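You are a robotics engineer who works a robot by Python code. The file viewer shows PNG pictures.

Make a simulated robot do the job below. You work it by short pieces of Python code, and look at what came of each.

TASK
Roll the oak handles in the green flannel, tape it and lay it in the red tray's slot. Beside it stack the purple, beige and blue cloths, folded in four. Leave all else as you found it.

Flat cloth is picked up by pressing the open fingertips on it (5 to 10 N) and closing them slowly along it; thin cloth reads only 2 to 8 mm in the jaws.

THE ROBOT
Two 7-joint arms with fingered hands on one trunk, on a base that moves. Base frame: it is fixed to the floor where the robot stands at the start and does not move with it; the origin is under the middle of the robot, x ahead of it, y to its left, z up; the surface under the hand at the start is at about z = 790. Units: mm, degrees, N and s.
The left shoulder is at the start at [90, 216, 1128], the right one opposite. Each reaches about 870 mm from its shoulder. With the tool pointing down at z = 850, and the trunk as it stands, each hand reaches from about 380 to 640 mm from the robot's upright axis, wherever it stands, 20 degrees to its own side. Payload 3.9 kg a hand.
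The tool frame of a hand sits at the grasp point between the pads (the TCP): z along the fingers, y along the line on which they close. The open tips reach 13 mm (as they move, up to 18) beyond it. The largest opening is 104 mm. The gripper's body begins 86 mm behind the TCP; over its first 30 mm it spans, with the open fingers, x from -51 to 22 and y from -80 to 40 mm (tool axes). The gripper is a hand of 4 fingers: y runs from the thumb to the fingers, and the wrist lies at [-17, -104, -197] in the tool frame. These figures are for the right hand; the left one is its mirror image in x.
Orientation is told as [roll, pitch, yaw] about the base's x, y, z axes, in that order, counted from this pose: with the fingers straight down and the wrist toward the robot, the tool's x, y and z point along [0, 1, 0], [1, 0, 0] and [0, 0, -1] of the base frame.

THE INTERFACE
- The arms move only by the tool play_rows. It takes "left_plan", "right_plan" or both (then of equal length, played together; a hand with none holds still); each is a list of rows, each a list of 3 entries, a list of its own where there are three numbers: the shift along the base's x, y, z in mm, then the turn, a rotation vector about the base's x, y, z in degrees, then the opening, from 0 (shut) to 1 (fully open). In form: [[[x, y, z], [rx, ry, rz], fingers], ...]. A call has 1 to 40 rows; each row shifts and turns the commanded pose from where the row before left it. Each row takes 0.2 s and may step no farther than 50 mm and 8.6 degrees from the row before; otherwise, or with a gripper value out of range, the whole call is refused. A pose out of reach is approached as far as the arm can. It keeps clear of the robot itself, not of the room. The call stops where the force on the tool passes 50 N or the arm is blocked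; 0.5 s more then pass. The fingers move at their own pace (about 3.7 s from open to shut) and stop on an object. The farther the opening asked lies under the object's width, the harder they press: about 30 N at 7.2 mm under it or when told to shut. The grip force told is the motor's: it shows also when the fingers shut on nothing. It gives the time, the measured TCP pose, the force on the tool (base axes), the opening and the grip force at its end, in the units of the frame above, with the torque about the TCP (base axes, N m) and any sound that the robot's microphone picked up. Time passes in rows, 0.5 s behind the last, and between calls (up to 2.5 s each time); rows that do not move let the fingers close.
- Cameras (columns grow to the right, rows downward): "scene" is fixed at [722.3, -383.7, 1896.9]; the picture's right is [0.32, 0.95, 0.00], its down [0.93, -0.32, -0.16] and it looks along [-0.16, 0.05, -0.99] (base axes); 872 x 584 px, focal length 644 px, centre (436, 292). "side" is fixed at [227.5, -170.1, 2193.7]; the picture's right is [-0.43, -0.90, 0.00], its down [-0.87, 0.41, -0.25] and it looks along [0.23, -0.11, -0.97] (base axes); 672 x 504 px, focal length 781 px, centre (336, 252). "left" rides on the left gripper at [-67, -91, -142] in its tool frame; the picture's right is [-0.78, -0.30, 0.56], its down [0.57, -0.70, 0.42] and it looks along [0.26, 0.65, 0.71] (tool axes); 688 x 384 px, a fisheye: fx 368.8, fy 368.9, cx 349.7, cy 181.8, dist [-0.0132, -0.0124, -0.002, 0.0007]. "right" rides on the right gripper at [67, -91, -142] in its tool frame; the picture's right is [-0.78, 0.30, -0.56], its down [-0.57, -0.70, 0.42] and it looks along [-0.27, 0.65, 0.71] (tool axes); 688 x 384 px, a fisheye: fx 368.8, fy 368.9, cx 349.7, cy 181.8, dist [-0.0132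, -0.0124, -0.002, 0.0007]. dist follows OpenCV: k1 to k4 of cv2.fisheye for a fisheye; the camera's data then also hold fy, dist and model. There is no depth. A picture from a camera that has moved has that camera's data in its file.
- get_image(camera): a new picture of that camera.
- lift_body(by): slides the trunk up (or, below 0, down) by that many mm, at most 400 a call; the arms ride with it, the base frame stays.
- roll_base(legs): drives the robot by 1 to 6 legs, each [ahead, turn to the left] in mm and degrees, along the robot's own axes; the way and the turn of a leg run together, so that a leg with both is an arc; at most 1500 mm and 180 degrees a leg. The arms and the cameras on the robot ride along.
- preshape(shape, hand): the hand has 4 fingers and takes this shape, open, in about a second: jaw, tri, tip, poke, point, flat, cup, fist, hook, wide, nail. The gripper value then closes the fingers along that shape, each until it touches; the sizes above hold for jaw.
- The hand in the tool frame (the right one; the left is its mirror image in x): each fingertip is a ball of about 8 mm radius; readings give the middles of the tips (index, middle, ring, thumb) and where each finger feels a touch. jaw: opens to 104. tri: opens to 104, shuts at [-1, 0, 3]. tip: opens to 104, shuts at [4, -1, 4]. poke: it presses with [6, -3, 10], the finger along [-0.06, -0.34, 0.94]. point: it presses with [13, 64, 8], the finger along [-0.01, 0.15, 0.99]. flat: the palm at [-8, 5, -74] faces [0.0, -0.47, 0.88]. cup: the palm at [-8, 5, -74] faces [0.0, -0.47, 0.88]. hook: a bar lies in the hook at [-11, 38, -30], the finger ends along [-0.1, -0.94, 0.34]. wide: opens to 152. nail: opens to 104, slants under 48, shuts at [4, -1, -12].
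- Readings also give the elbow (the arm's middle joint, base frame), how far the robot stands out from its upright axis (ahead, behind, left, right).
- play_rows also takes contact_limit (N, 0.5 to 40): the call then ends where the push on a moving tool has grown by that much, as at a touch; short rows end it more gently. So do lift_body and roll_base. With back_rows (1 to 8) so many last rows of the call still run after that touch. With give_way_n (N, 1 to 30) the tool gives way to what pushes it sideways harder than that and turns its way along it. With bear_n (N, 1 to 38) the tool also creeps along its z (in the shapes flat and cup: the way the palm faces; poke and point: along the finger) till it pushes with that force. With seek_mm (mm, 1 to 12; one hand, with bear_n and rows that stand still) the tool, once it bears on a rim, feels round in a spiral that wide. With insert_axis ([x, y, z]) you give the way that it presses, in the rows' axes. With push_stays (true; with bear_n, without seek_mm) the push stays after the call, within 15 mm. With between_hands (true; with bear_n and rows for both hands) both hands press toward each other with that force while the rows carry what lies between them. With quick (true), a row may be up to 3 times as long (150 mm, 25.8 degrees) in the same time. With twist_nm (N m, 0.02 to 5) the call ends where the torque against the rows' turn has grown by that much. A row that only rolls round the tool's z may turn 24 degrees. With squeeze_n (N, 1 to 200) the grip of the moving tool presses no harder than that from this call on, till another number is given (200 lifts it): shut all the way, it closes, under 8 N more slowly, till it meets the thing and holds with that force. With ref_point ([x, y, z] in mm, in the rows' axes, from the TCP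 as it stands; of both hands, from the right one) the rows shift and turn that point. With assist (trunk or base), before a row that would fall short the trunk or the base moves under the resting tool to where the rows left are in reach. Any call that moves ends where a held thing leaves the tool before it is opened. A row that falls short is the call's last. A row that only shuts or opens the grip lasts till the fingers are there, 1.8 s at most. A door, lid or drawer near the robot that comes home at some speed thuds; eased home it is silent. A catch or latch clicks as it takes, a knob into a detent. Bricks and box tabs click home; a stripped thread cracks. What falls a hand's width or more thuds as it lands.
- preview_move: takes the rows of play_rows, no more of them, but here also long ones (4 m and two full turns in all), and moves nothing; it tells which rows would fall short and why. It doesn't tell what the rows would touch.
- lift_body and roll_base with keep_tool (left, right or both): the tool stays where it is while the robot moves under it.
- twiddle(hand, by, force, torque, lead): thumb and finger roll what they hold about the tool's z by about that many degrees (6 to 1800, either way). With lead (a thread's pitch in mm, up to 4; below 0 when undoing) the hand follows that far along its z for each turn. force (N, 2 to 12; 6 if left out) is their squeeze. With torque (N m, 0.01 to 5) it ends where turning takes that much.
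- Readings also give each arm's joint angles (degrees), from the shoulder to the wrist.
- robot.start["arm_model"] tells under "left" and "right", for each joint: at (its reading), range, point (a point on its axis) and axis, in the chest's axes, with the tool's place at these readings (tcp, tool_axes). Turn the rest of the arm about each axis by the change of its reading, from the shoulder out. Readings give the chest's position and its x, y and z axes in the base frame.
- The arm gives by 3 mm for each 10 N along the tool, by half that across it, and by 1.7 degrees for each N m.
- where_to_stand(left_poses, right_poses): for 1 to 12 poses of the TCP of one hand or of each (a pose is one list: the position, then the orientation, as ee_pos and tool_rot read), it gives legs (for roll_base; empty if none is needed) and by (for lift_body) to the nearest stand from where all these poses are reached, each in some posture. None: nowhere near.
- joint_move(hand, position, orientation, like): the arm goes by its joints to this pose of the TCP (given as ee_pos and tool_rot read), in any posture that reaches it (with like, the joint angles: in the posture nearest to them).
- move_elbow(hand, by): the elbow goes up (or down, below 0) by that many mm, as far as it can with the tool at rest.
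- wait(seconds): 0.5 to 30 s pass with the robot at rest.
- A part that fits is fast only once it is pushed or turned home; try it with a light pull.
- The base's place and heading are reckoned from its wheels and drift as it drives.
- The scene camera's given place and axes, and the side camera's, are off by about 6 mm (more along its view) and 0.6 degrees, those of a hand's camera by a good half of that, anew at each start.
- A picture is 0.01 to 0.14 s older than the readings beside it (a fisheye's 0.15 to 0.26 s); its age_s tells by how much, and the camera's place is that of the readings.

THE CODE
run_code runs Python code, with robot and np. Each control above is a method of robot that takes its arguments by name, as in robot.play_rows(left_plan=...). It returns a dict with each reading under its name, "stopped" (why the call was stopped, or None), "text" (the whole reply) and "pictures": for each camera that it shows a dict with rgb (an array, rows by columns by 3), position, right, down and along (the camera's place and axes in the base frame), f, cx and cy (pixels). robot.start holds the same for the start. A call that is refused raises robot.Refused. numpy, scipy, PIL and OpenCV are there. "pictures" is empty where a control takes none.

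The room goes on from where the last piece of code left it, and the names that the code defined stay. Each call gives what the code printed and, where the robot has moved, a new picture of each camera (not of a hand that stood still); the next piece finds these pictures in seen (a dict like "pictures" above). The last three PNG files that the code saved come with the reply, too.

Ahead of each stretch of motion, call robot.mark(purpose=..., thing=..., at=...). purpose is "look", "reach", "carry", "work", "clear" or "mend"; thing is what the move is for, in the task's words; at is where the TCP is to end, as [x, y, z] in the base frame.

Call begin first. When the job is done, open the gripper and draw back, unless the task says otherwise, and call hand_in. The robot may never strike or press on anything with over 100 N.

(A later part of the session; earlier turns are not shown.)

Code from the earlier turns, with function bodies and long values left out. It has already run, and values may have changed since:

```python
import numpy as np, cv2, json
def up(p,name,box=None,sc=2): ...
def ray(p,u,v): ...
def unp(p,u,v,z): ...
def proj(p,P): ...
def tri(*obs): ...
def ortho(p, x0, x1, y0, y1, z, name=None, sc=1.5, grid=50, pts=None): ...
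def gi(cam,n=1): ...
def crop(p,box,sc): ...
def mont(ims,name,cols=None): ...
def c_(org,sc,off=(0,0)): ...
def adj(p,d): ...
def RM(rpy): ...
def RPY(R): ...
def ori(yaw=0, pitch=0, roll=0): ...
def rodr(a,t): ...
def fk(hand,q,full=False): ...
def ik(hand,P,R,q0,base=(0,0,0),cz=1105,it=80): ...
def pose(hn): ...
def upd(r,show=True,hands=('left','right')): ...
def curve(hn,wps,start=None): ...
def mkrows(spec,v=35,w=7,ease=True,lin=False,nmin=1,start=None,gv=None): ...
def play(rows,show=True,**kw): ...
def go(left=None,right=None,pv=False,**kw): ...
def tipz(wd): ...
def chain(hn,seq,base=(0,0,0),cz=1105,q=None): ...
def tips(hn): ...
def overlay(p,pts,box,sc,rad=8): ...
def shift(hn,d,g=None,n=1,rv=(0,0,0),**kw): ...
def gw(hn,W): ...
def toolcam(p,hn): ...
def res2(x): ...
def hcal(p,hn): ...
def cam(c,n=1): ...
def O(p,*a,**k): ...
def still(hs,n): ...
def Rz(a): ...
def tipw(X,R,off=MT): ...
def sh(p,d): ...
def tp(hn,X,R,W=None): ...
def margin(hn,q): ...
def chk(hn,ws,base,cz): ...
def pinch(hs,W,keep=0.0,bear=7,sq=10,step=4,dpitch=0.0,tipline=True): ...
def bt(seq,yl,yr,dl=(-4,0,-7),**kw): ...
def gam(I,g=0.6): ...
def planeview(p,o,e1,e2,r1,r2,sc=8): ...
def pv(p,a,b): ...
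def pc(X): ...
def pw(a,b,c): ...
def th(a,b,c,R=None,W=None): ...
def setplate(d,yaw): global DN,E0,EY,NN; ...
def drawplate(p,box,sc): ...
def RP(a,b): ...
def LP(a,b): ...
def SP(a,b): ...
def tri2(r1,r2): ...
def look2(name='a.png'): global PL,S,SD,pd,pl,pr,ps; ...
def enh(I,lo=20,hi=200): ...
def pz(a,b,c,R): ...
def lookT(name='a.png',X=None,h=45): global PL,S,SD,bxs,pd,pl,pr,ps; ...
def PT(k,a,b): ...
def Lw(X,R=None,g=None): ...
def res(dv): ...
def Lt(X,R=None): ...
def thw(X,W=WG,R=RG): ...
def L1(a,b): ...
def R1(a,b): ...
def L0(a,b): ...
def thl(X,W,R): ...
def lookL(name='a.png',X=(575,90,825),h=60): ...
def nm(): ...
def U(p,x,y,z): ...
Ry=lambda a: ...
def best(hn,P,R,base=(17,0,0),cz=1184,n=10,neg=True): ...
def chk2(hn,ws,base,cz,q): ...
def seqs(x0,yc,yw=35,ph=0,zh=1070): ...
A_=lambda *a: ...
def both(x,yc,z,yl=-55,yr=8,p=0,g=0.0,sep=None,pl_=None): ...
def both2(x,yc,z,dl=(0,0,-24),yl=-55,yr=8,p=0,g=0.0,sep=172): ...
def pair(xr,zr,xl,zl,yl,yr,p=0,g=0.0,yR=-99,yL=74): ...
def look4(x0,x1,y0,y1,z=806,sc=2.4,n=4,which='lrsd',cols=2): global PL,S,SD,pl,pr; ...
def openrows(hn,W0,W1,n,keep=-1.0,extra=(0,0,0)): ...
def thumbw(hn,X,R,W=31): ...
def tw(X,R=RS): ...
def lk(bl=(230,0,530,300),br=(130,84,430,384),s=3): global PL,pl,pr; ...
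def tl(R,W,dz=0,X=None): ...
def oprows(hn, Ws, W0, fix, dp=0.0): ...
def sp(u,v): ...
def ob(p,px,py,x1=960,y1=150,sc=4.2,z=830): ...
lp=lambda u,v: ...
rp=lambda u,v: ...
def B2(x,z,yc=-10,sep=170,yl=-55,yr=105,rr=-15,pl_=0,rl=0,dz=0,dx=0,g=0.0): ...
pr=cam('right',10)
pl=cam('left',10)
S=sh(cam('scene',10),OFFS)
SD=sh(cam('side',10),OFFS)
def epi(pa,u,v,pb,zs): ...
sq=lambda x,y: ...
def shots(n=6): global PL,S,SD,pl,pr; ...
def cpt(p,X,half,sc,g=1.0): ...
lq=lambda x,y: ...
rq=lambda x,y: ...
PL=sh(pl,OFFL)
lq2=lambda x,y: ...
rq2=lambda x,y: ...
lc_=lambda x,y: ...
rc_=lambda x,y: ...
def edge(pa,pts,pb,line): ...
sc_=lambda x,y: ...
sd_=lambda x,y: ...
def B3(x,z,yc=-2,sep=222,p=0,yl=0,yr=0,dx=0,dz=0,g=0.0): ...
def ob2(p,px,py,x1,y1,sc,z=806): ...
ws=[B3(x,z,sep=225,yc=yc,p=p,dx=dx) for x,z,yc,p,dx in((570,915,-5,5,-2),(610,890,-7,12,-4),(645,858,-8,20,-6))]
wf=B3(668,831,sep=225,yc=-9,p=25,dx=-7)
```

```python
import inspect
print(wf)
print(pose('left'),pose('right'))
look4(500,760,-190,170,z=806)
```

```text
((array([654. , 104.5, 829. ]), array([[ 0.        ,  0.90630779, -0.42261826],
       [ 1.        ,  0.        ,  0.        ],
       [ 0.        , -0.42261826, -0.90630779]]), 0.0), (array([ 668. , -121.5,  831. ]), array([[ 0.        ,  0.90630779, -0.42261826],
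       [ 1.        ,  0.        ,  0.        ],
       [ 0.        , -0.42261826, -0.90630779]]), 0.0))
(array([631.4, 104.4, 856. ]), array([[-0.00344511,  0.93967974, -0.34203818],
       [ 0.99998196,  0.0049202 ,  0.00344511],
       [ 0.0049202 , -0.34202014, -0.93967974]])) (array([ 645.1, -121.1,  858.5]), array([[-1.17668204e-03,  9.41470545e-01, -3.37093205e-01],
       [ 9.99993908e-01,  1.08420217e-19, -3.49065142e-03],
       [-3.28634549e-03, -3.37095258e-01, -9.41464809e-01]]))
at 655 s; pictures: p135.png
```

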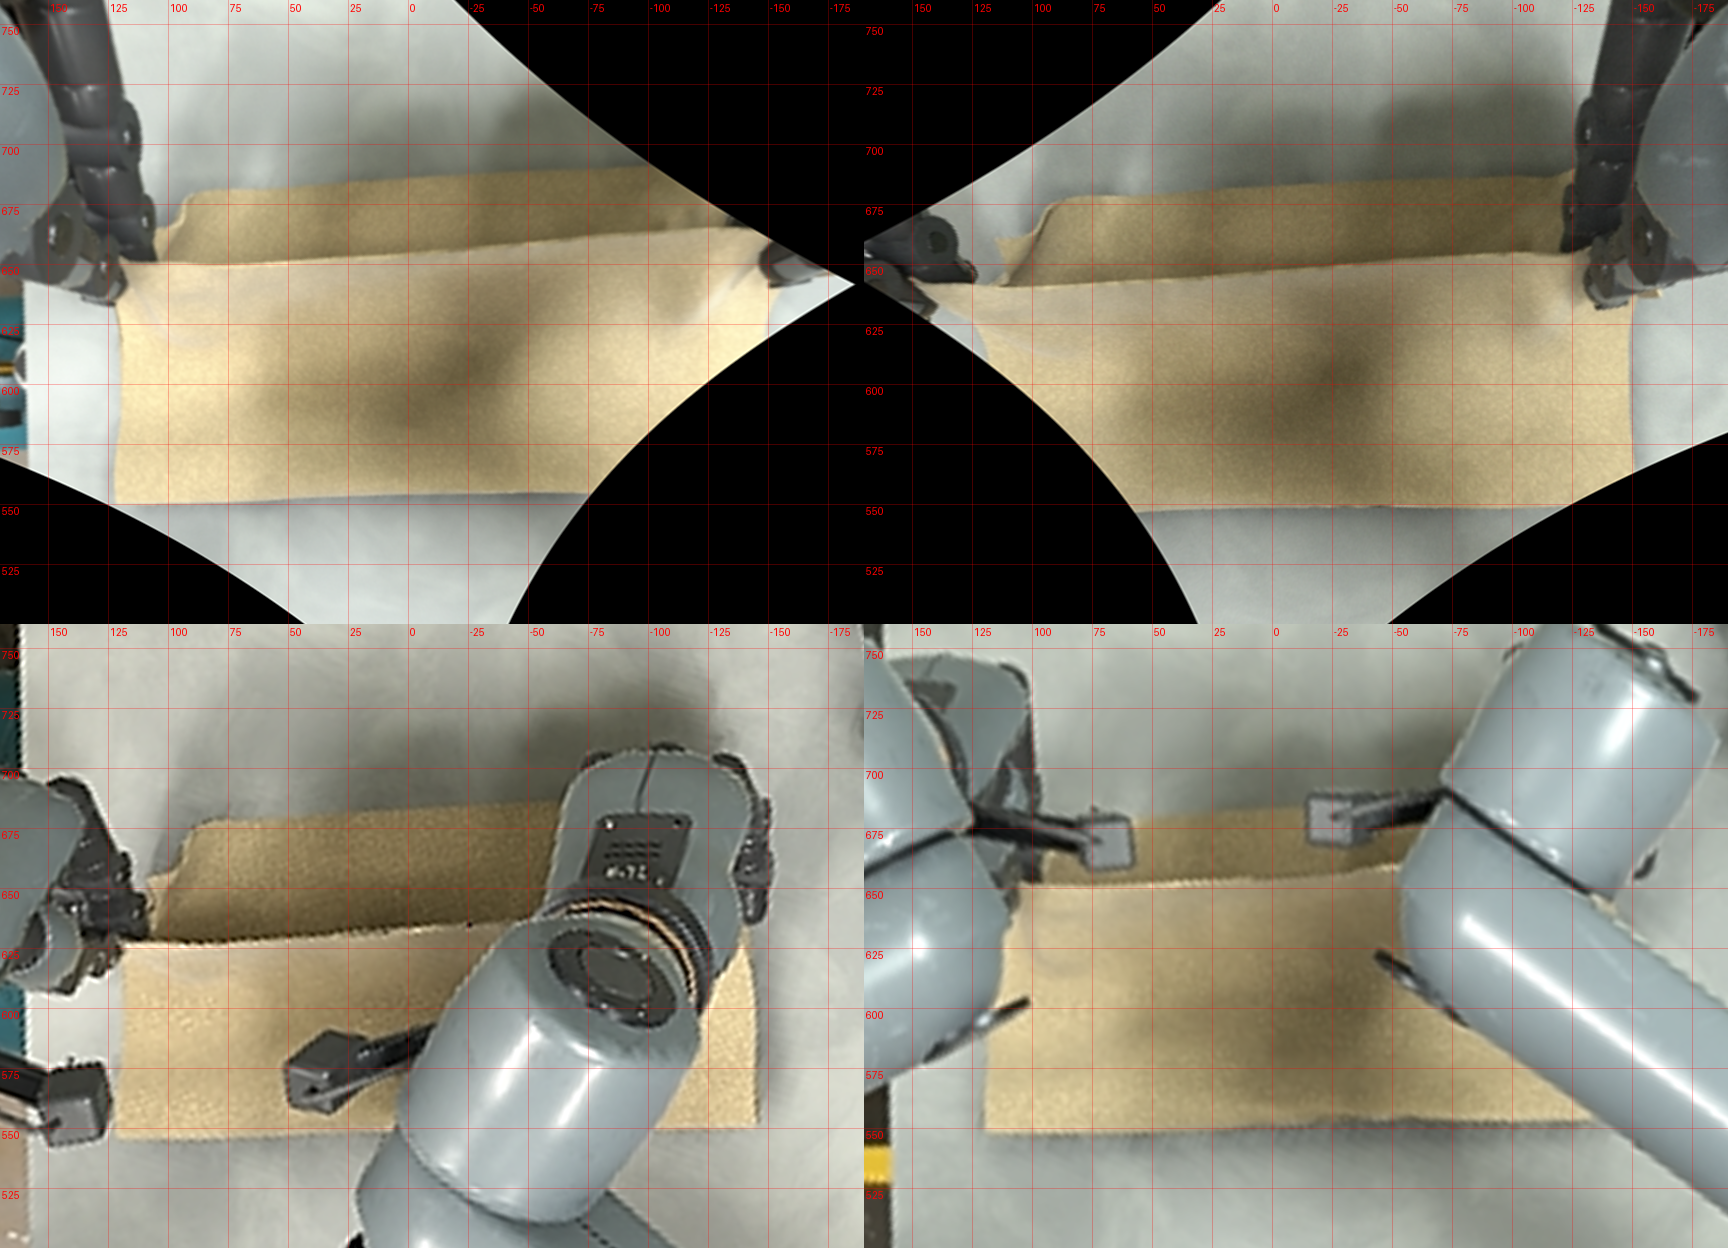

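```python
r=go(left=[wf[0]],right=[wf[1]],v=7)
look4(500,760,-190,170,z=806)
mont([cpt(pl,pose('left')[0],70,5,1.0),cpt(pr,pose('right')[0],70,5,1.0)],nm(),2)
```

```text
t 657.1 stopped: None base [-0.3, -1.3, 0.4] chest z 1183.7
  left [654.5, 104.8, 829.2] [0.3, 24.8, 0.2] F [-0.1, 0.0, -0.1] w 0.0 gf 22.4 elb [356.9, 315.2, 1123.9] q [69, 36, -76, 72, 70, -69, 52]
  right [668.1, -120.8, 831.1] [-0.1, 25.1, 0.1] F [-0.2, -0.1, 0.3] w 0.0 gf 15.5 elb [353.9, -311.2, 1098.1] q [62, 35, -65, 69, 63, -74, 46]
   | left joints allow a turn about the tool's z of: [60.0, -50.0]
   | right joints allow a turn about the tool's z of: [40.0, -50.0]
(272, 175, 412, 315) 5
(272, 183, 412, 323) 5
at 657 s; pictures: scene, right, left, side, p136.png, p137.png
```

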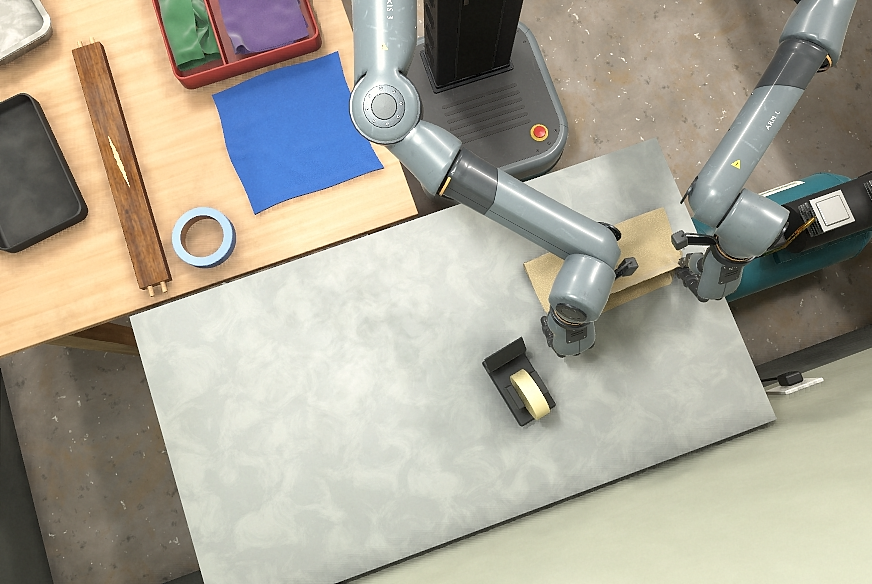

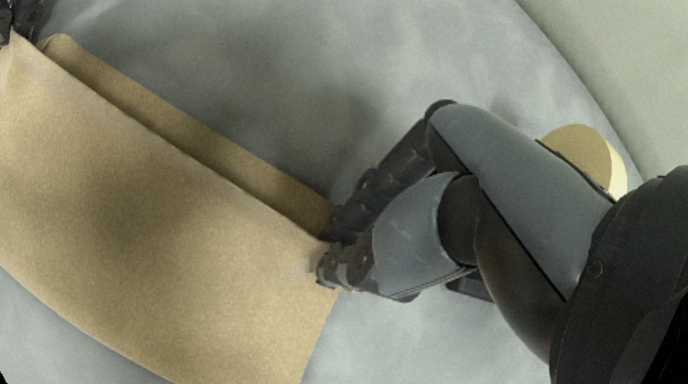

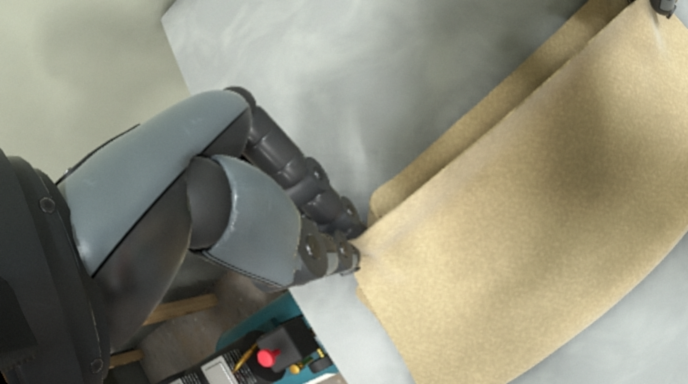

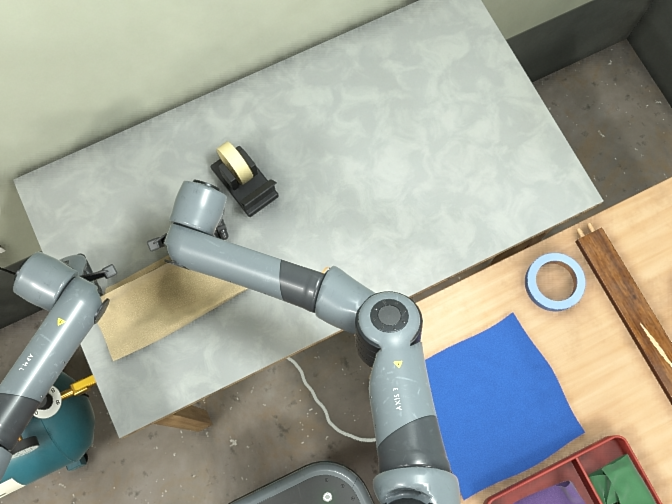

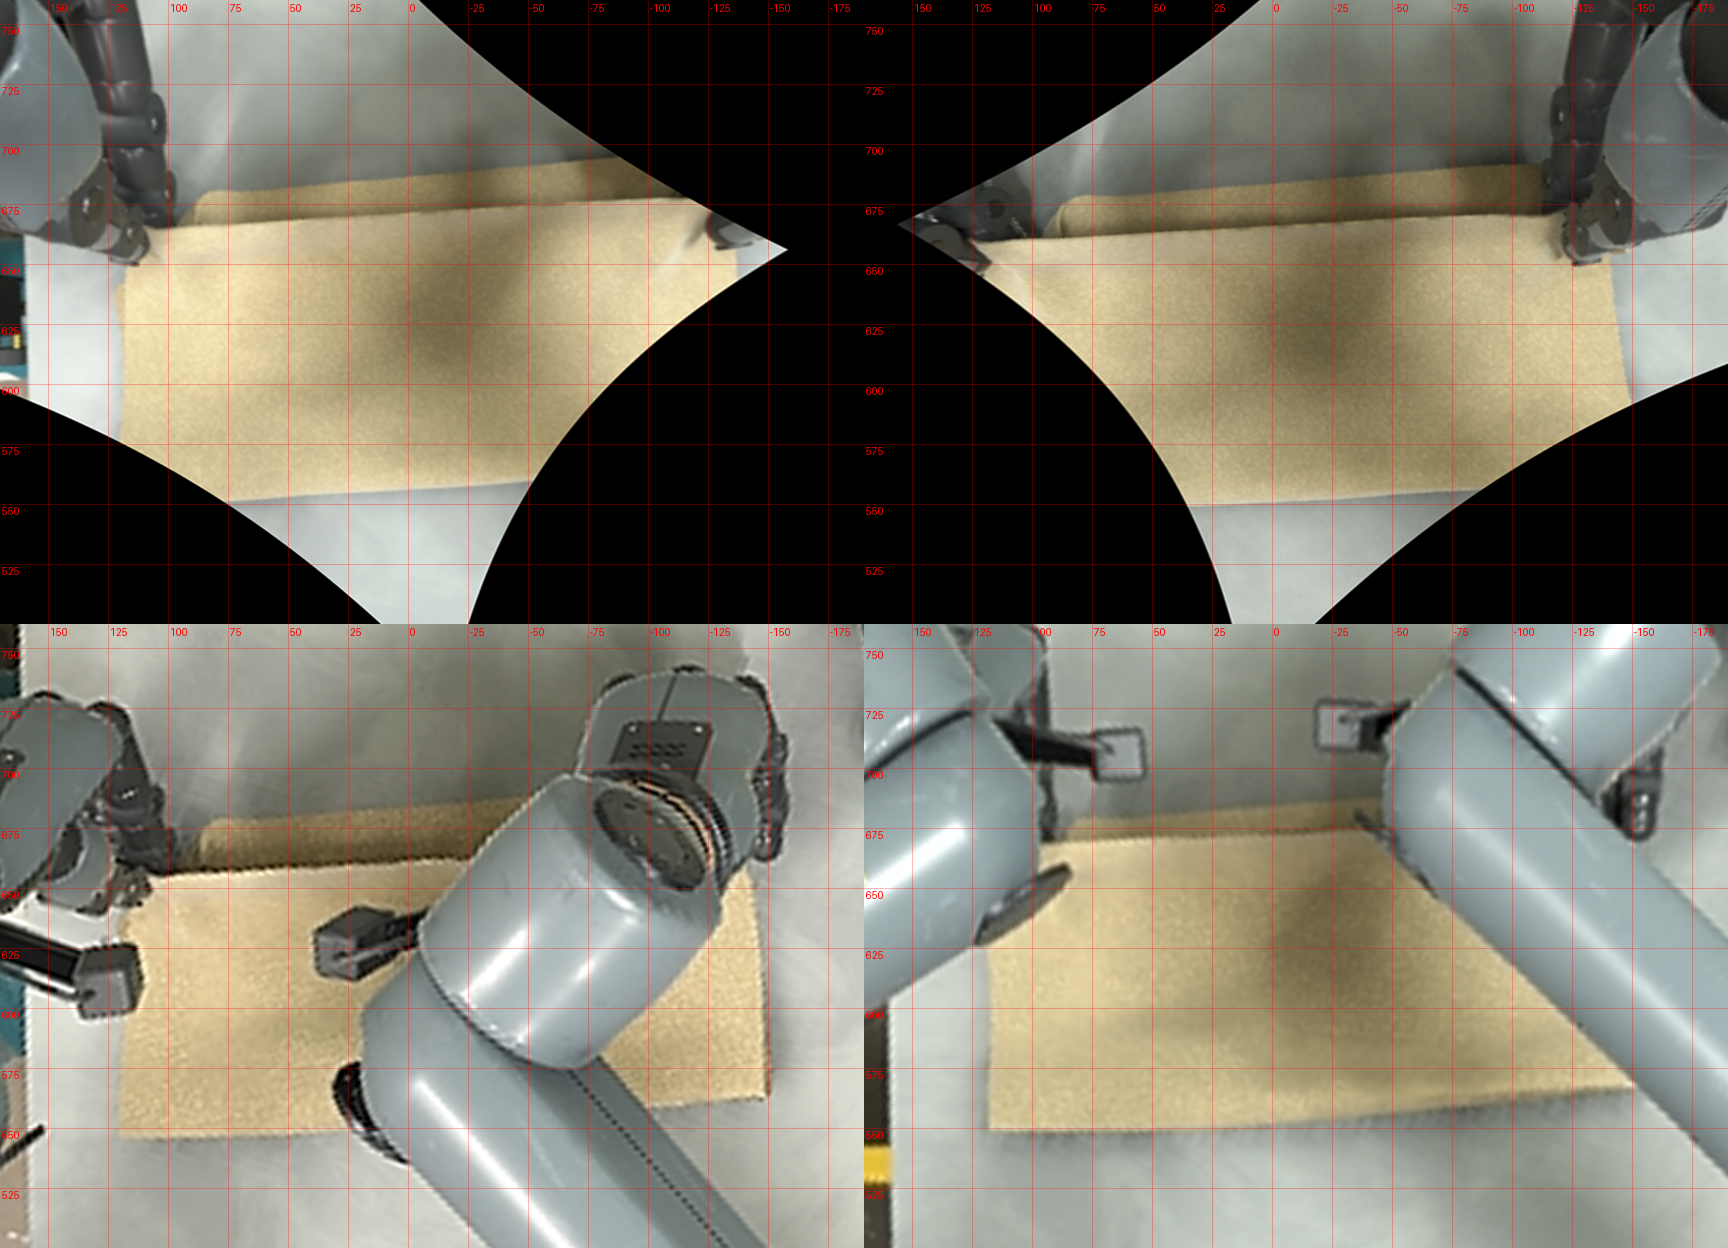

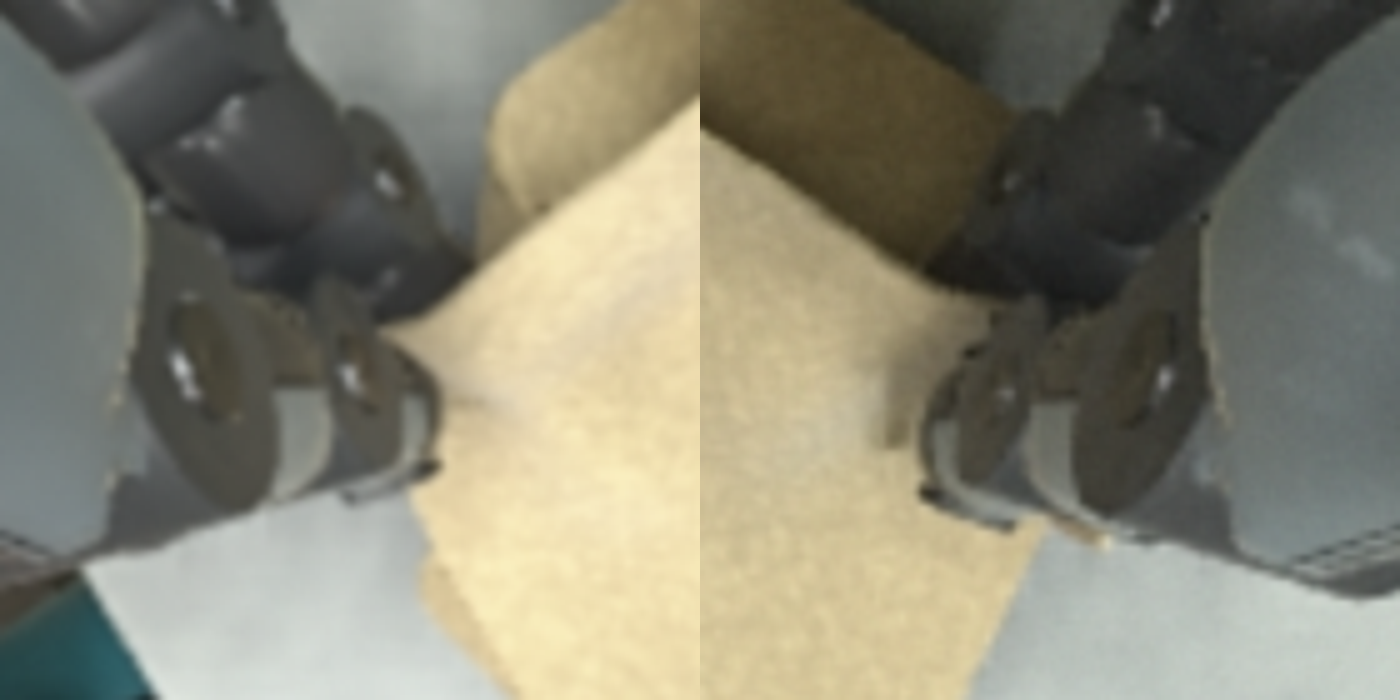

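```python
shots(8)
Xc=A_(665,100,810)
mont([cpt(PL,Xc,55,7,0.8),cpt(pr,Xc,40,9,0.8),cpt(S,Xc,30,12,0.8),cpt(SD,Xc,30,12,0.8)],nm(),2)
print(tips('left'),tips('right'))
```

```text
(305, 178, 415, 288) 7
(-7, -6, 73, 74) 9
(648, 242, 708, 302) 12
(68, 268, 128, 328) 12
[[654.95440823  97.62101421 824.88425254]
 [655.52331884 116.13018959 823.15602595]
 [654.59531579 133.69958903 829.3861956 ]
 [648.50406475 107.39266394 829.11721019]] [[ 670.80355157 -113.80383353  824.4033991 ]
 [ 668.32364356 -131.60885992  825.17222379]
 [ 667.66470069 -149.50023614  831.7139706 ]
 [ 658.66372566 -120.92362528  830.99302672]]
at 657 s; pictures: p138.png
```

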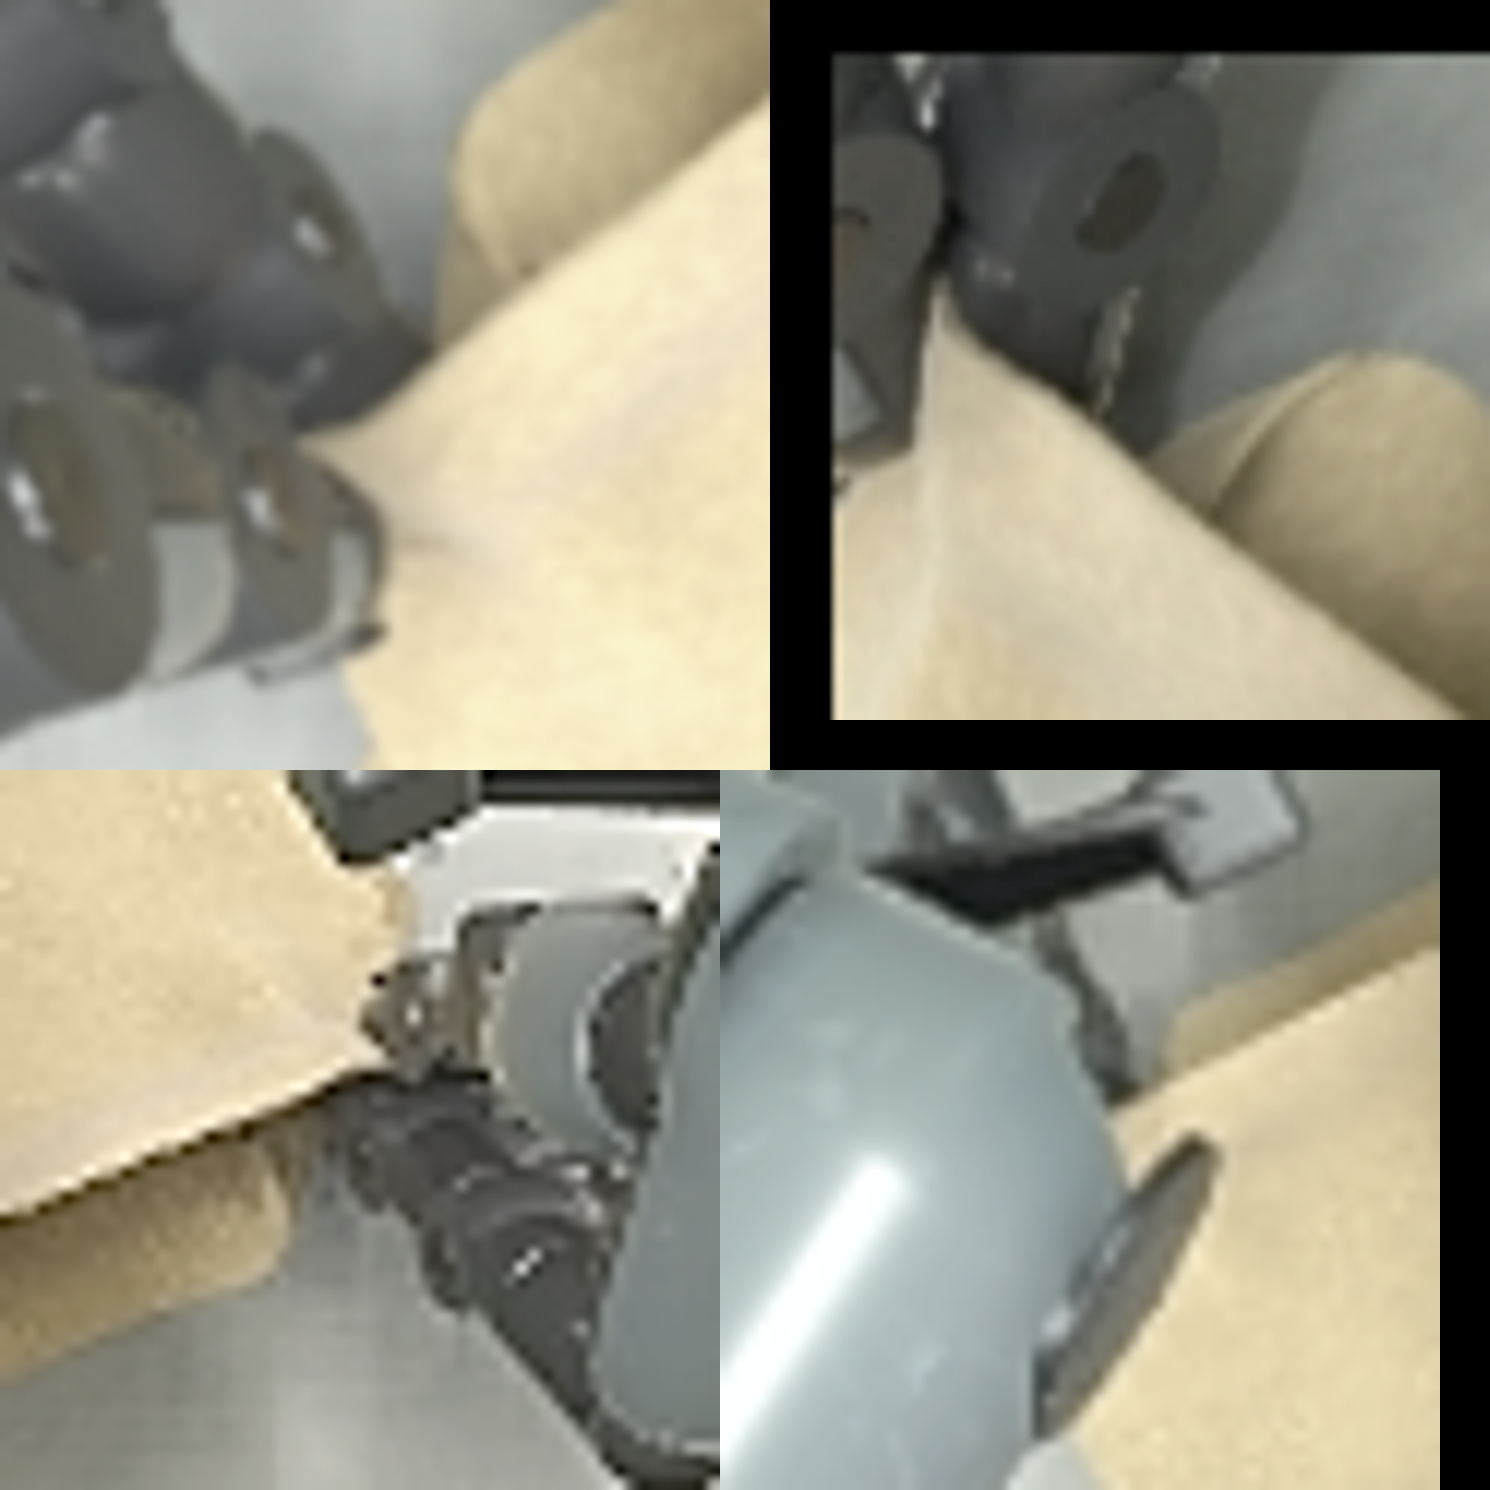

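```python
robot.mark(purpose="mend",thing="beige cloth's dog-eared corner",at=[622,100,848])
r=go(left=[(A_(644,103,845),ori(0,15,0),0.0),(A_(622,100,848),ori(0,0,0),0.0)],v=8,w=5)
shots(8)
Xc=A_(655,100,815)
mont([cpt(PL,Xc,55,7,0.8),cpt(pr,Xc,40,9,0.8),cpt(S,Xc,30,12,0.8),cpt(SD,Xc,30,12,0.8)],nm(),2)
print(tips('left'))
```

```text
t 658.8 stopped: None base [-0.3, -1.3, 0.4] chest z 1183.7
  left [621.6, 99.9, 847.7] [-0.4, 0.5, -0.1] F [0.2, -0.5, -0.4] w 0.0 gf 22.0 elb [311.1, 391.9, 1113.9] q [59, 51, -79, 104, 33, -62, 80]
   | left joints allow a turn about the tool's z of: [50.0, -90.0]
(304, 172, 414, 282) 7
(-20, 4, 60, 84) 9
(647, 236, 707, 296) 12
(69, 273, 129, 333) 12
[[623.75545303  92.67057181 844.03129583]
 [624.58708739 111.46869082 843.89307191]
 [621.749548   128.79977686 847.59737036]
 [616.1818731  102.49124572 845.12913506]]
at 659 s; pictures: scene, left, side, p139.png
```

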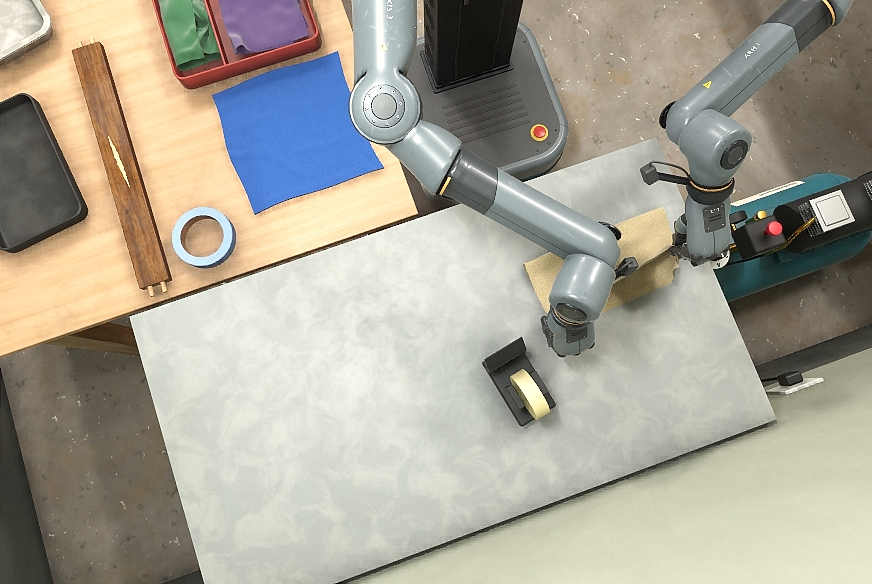

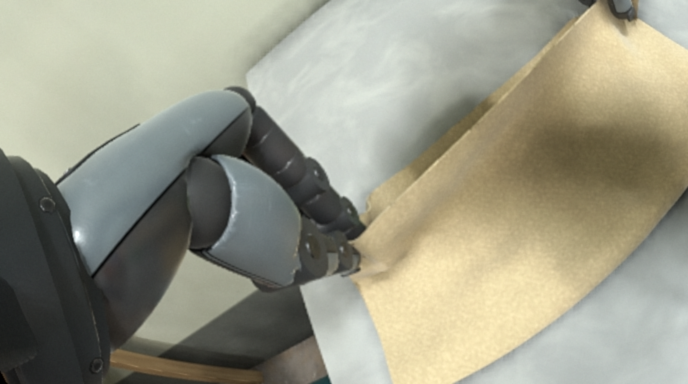

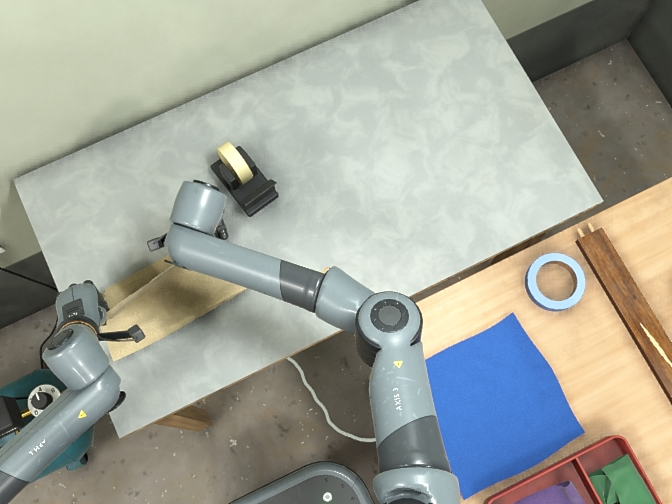

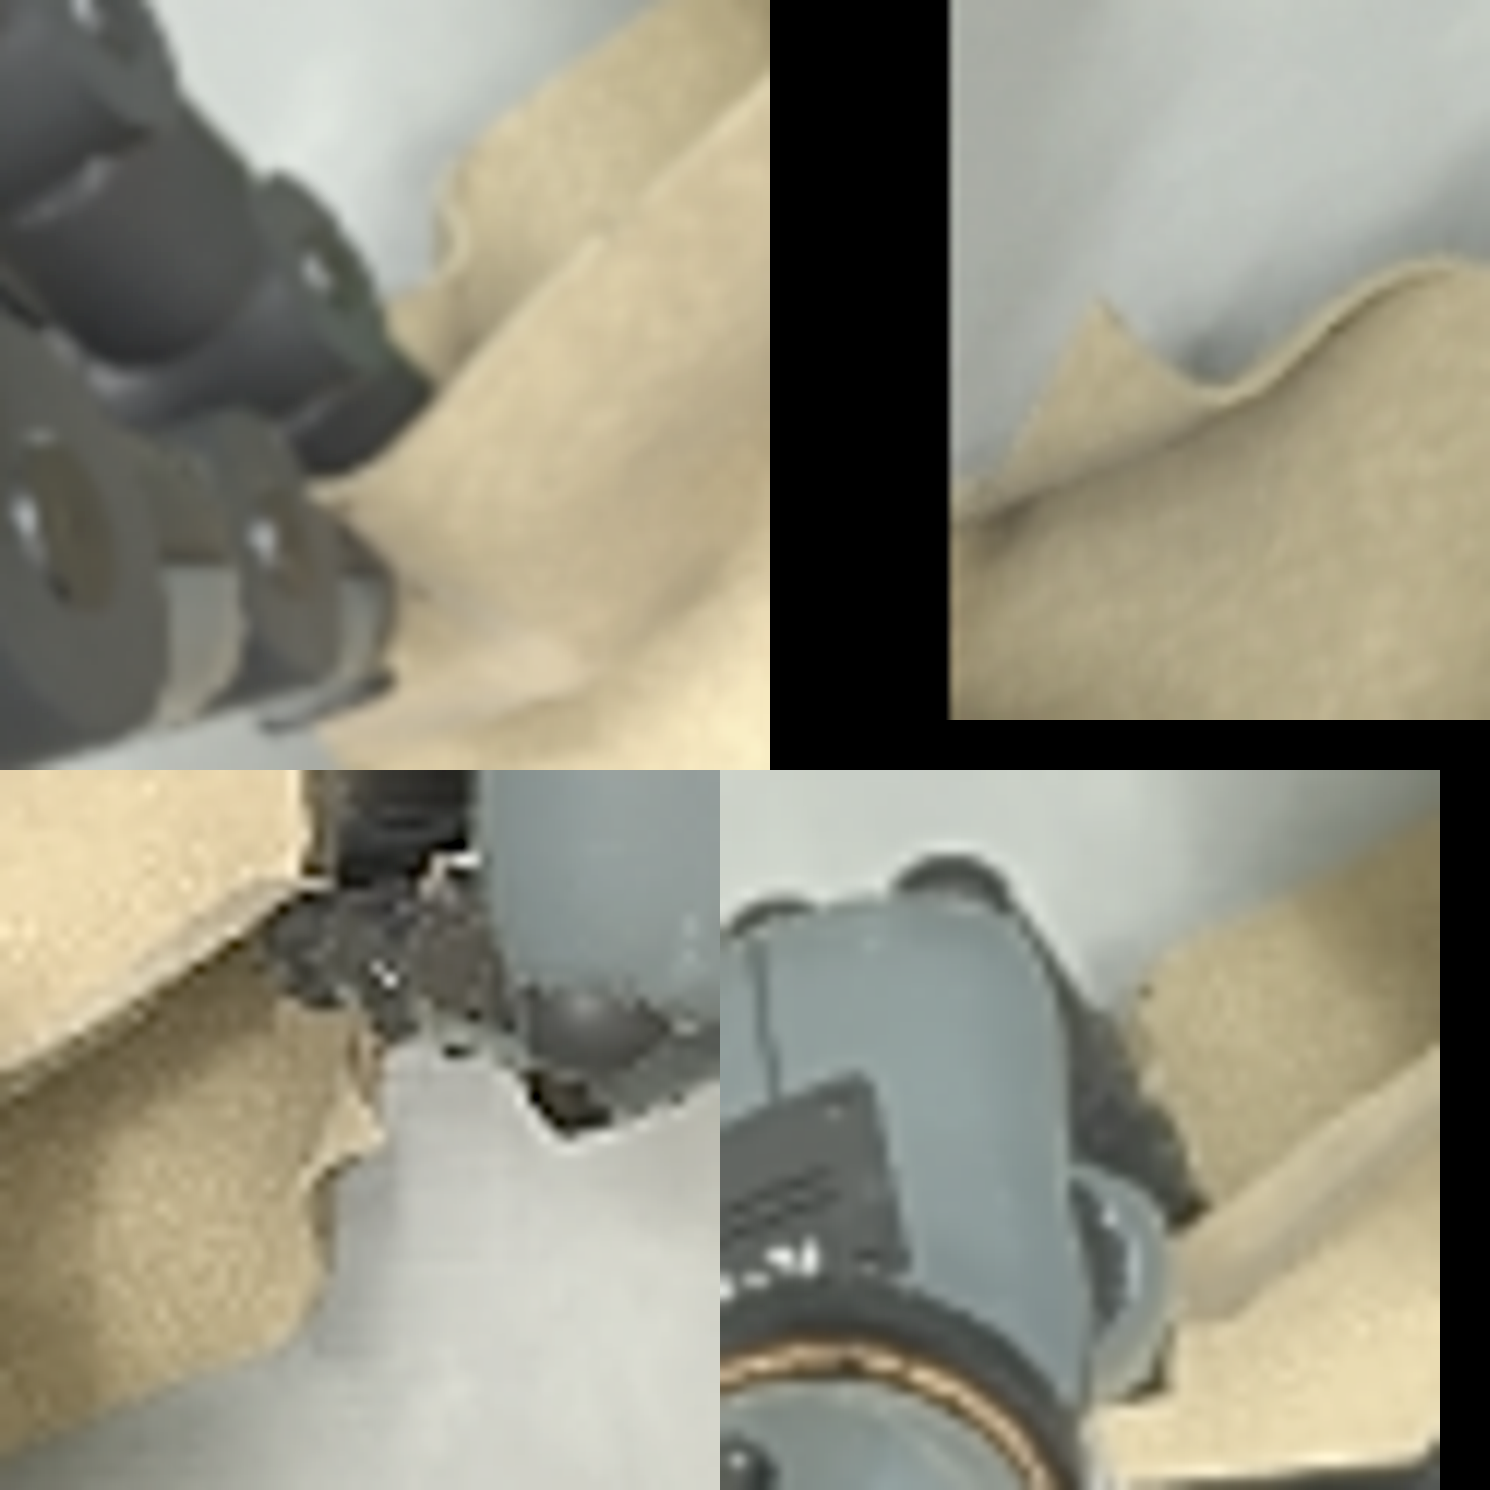

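```python
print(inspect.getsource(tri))
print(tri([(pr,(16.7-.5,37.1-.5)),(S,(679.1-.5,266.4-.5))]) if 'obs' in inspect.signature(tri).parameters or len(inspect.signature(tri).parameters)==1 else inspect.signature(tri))
```

```text
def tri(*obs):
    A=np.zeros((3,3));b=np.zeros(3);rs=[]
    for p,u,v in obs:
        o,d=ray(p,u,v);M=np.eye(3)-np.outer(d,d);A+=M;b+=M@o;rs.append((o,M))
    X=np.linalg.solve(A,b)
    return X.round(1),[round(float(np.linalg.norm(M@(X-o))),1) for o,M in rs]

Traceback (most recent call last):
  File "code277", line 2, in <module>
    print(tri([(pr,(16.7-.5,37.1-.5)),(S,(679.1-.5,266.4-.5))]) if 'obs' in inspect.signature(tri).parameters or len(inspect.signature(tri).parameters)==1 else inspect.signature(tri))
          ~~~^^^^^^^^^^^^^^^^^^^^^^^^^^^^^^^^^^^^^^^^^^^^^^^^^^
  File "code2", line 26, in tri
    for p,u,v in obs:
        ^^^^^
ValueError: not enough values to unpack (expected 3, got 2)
at 659 s; pictures: none, as the robot has not moved
```

```python
print('tip',tri((pr,16.2,36.6),(S,678.6,265.9)))
print('bend',tri((pr,29.5,47.4),(S,671.9,270.1),(PL,369.9,206.5)))
mont([O(pr,610,710,50,150,806,sc=7,grid=10),O(S,610,710,50,150,806,sc=7,grid=10)],nm(),2)
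```

```text
tip (array([655.5,  95.6, 829.1]), [0.7, 0.7])
bend (array([657.5,  85.4, 823.1]), [0.2, 0.5, 0.6])
at 659 s; pictures: p140.png
```

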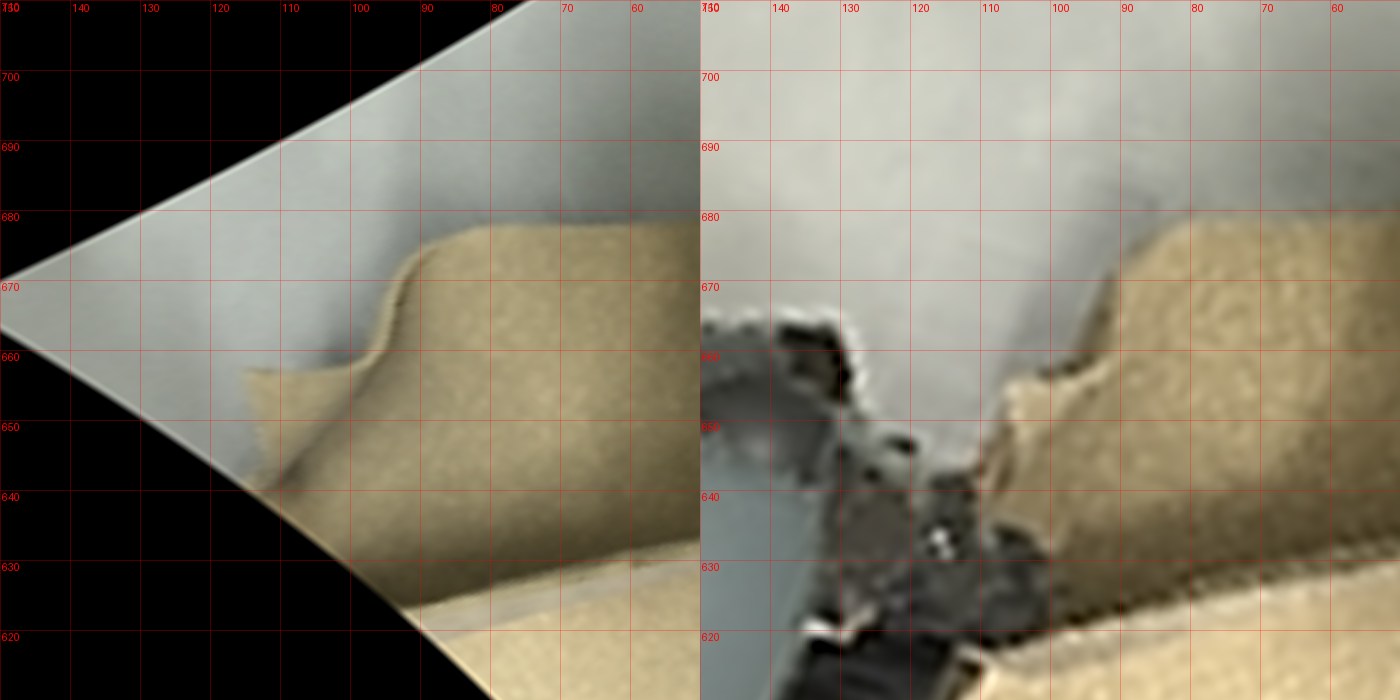

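```python
robot.mark(purpose="mend",thing="beige cloth's dog-eared corner",at=[655,101,820])
r=go(left=[(A_(611,92,836),ori(0,-3,0),0.0),(A_(612,91,822),ori(0,-3,0),0.0),(A_(634,95,820),ori(0,2,0),0.0),(A_(655,101,820),ori(0,10,0),0.0)],v=7,w=4)
shots(8)
Xc=A_(665,100,810)
mont([cpt(PL,Xc,55,7,0.8),cpt(pr,Xc,40,9,0.8),cpt(S,Xc,30,12,0.8),cpt(SD,Xc,30,12,0.8)],nm(),2)
print(tips('left'))
look4(500,760,-190,170,z=806,which='rs')
```

```text
t 661.7 stopped: None base [-0.3, -1.3, 0.4] chest z 1182.8
  left [655.0, 101.1, 820.8] [0.2, 9.5, -0.2] F [-0.2, -0.1, -0.1] w 0.0 gf 22.2 elb [335.9, 353.0, 1113.1] q [64, 43, -79, 88, 49, -60, 68]
   | left joints allow a turn about the tool's z of: [90.0, -60.0]
(297, 189, 407, 299) 7
(-8, -6, 72, 74) 9
(648, 242, 708, 302) 12
(68, 268, 128, 328) 12
[[656.52991088  93.90757507 816.76287276]
 [656.55444489 112.31272544 815.31379099]
 [655.23266038 129.99883879 820.98161952]
 [649.25557688 103.72912765 819.13588136]]
at 662 s; pictures: scene, left, side, p141.png, p142.png
```

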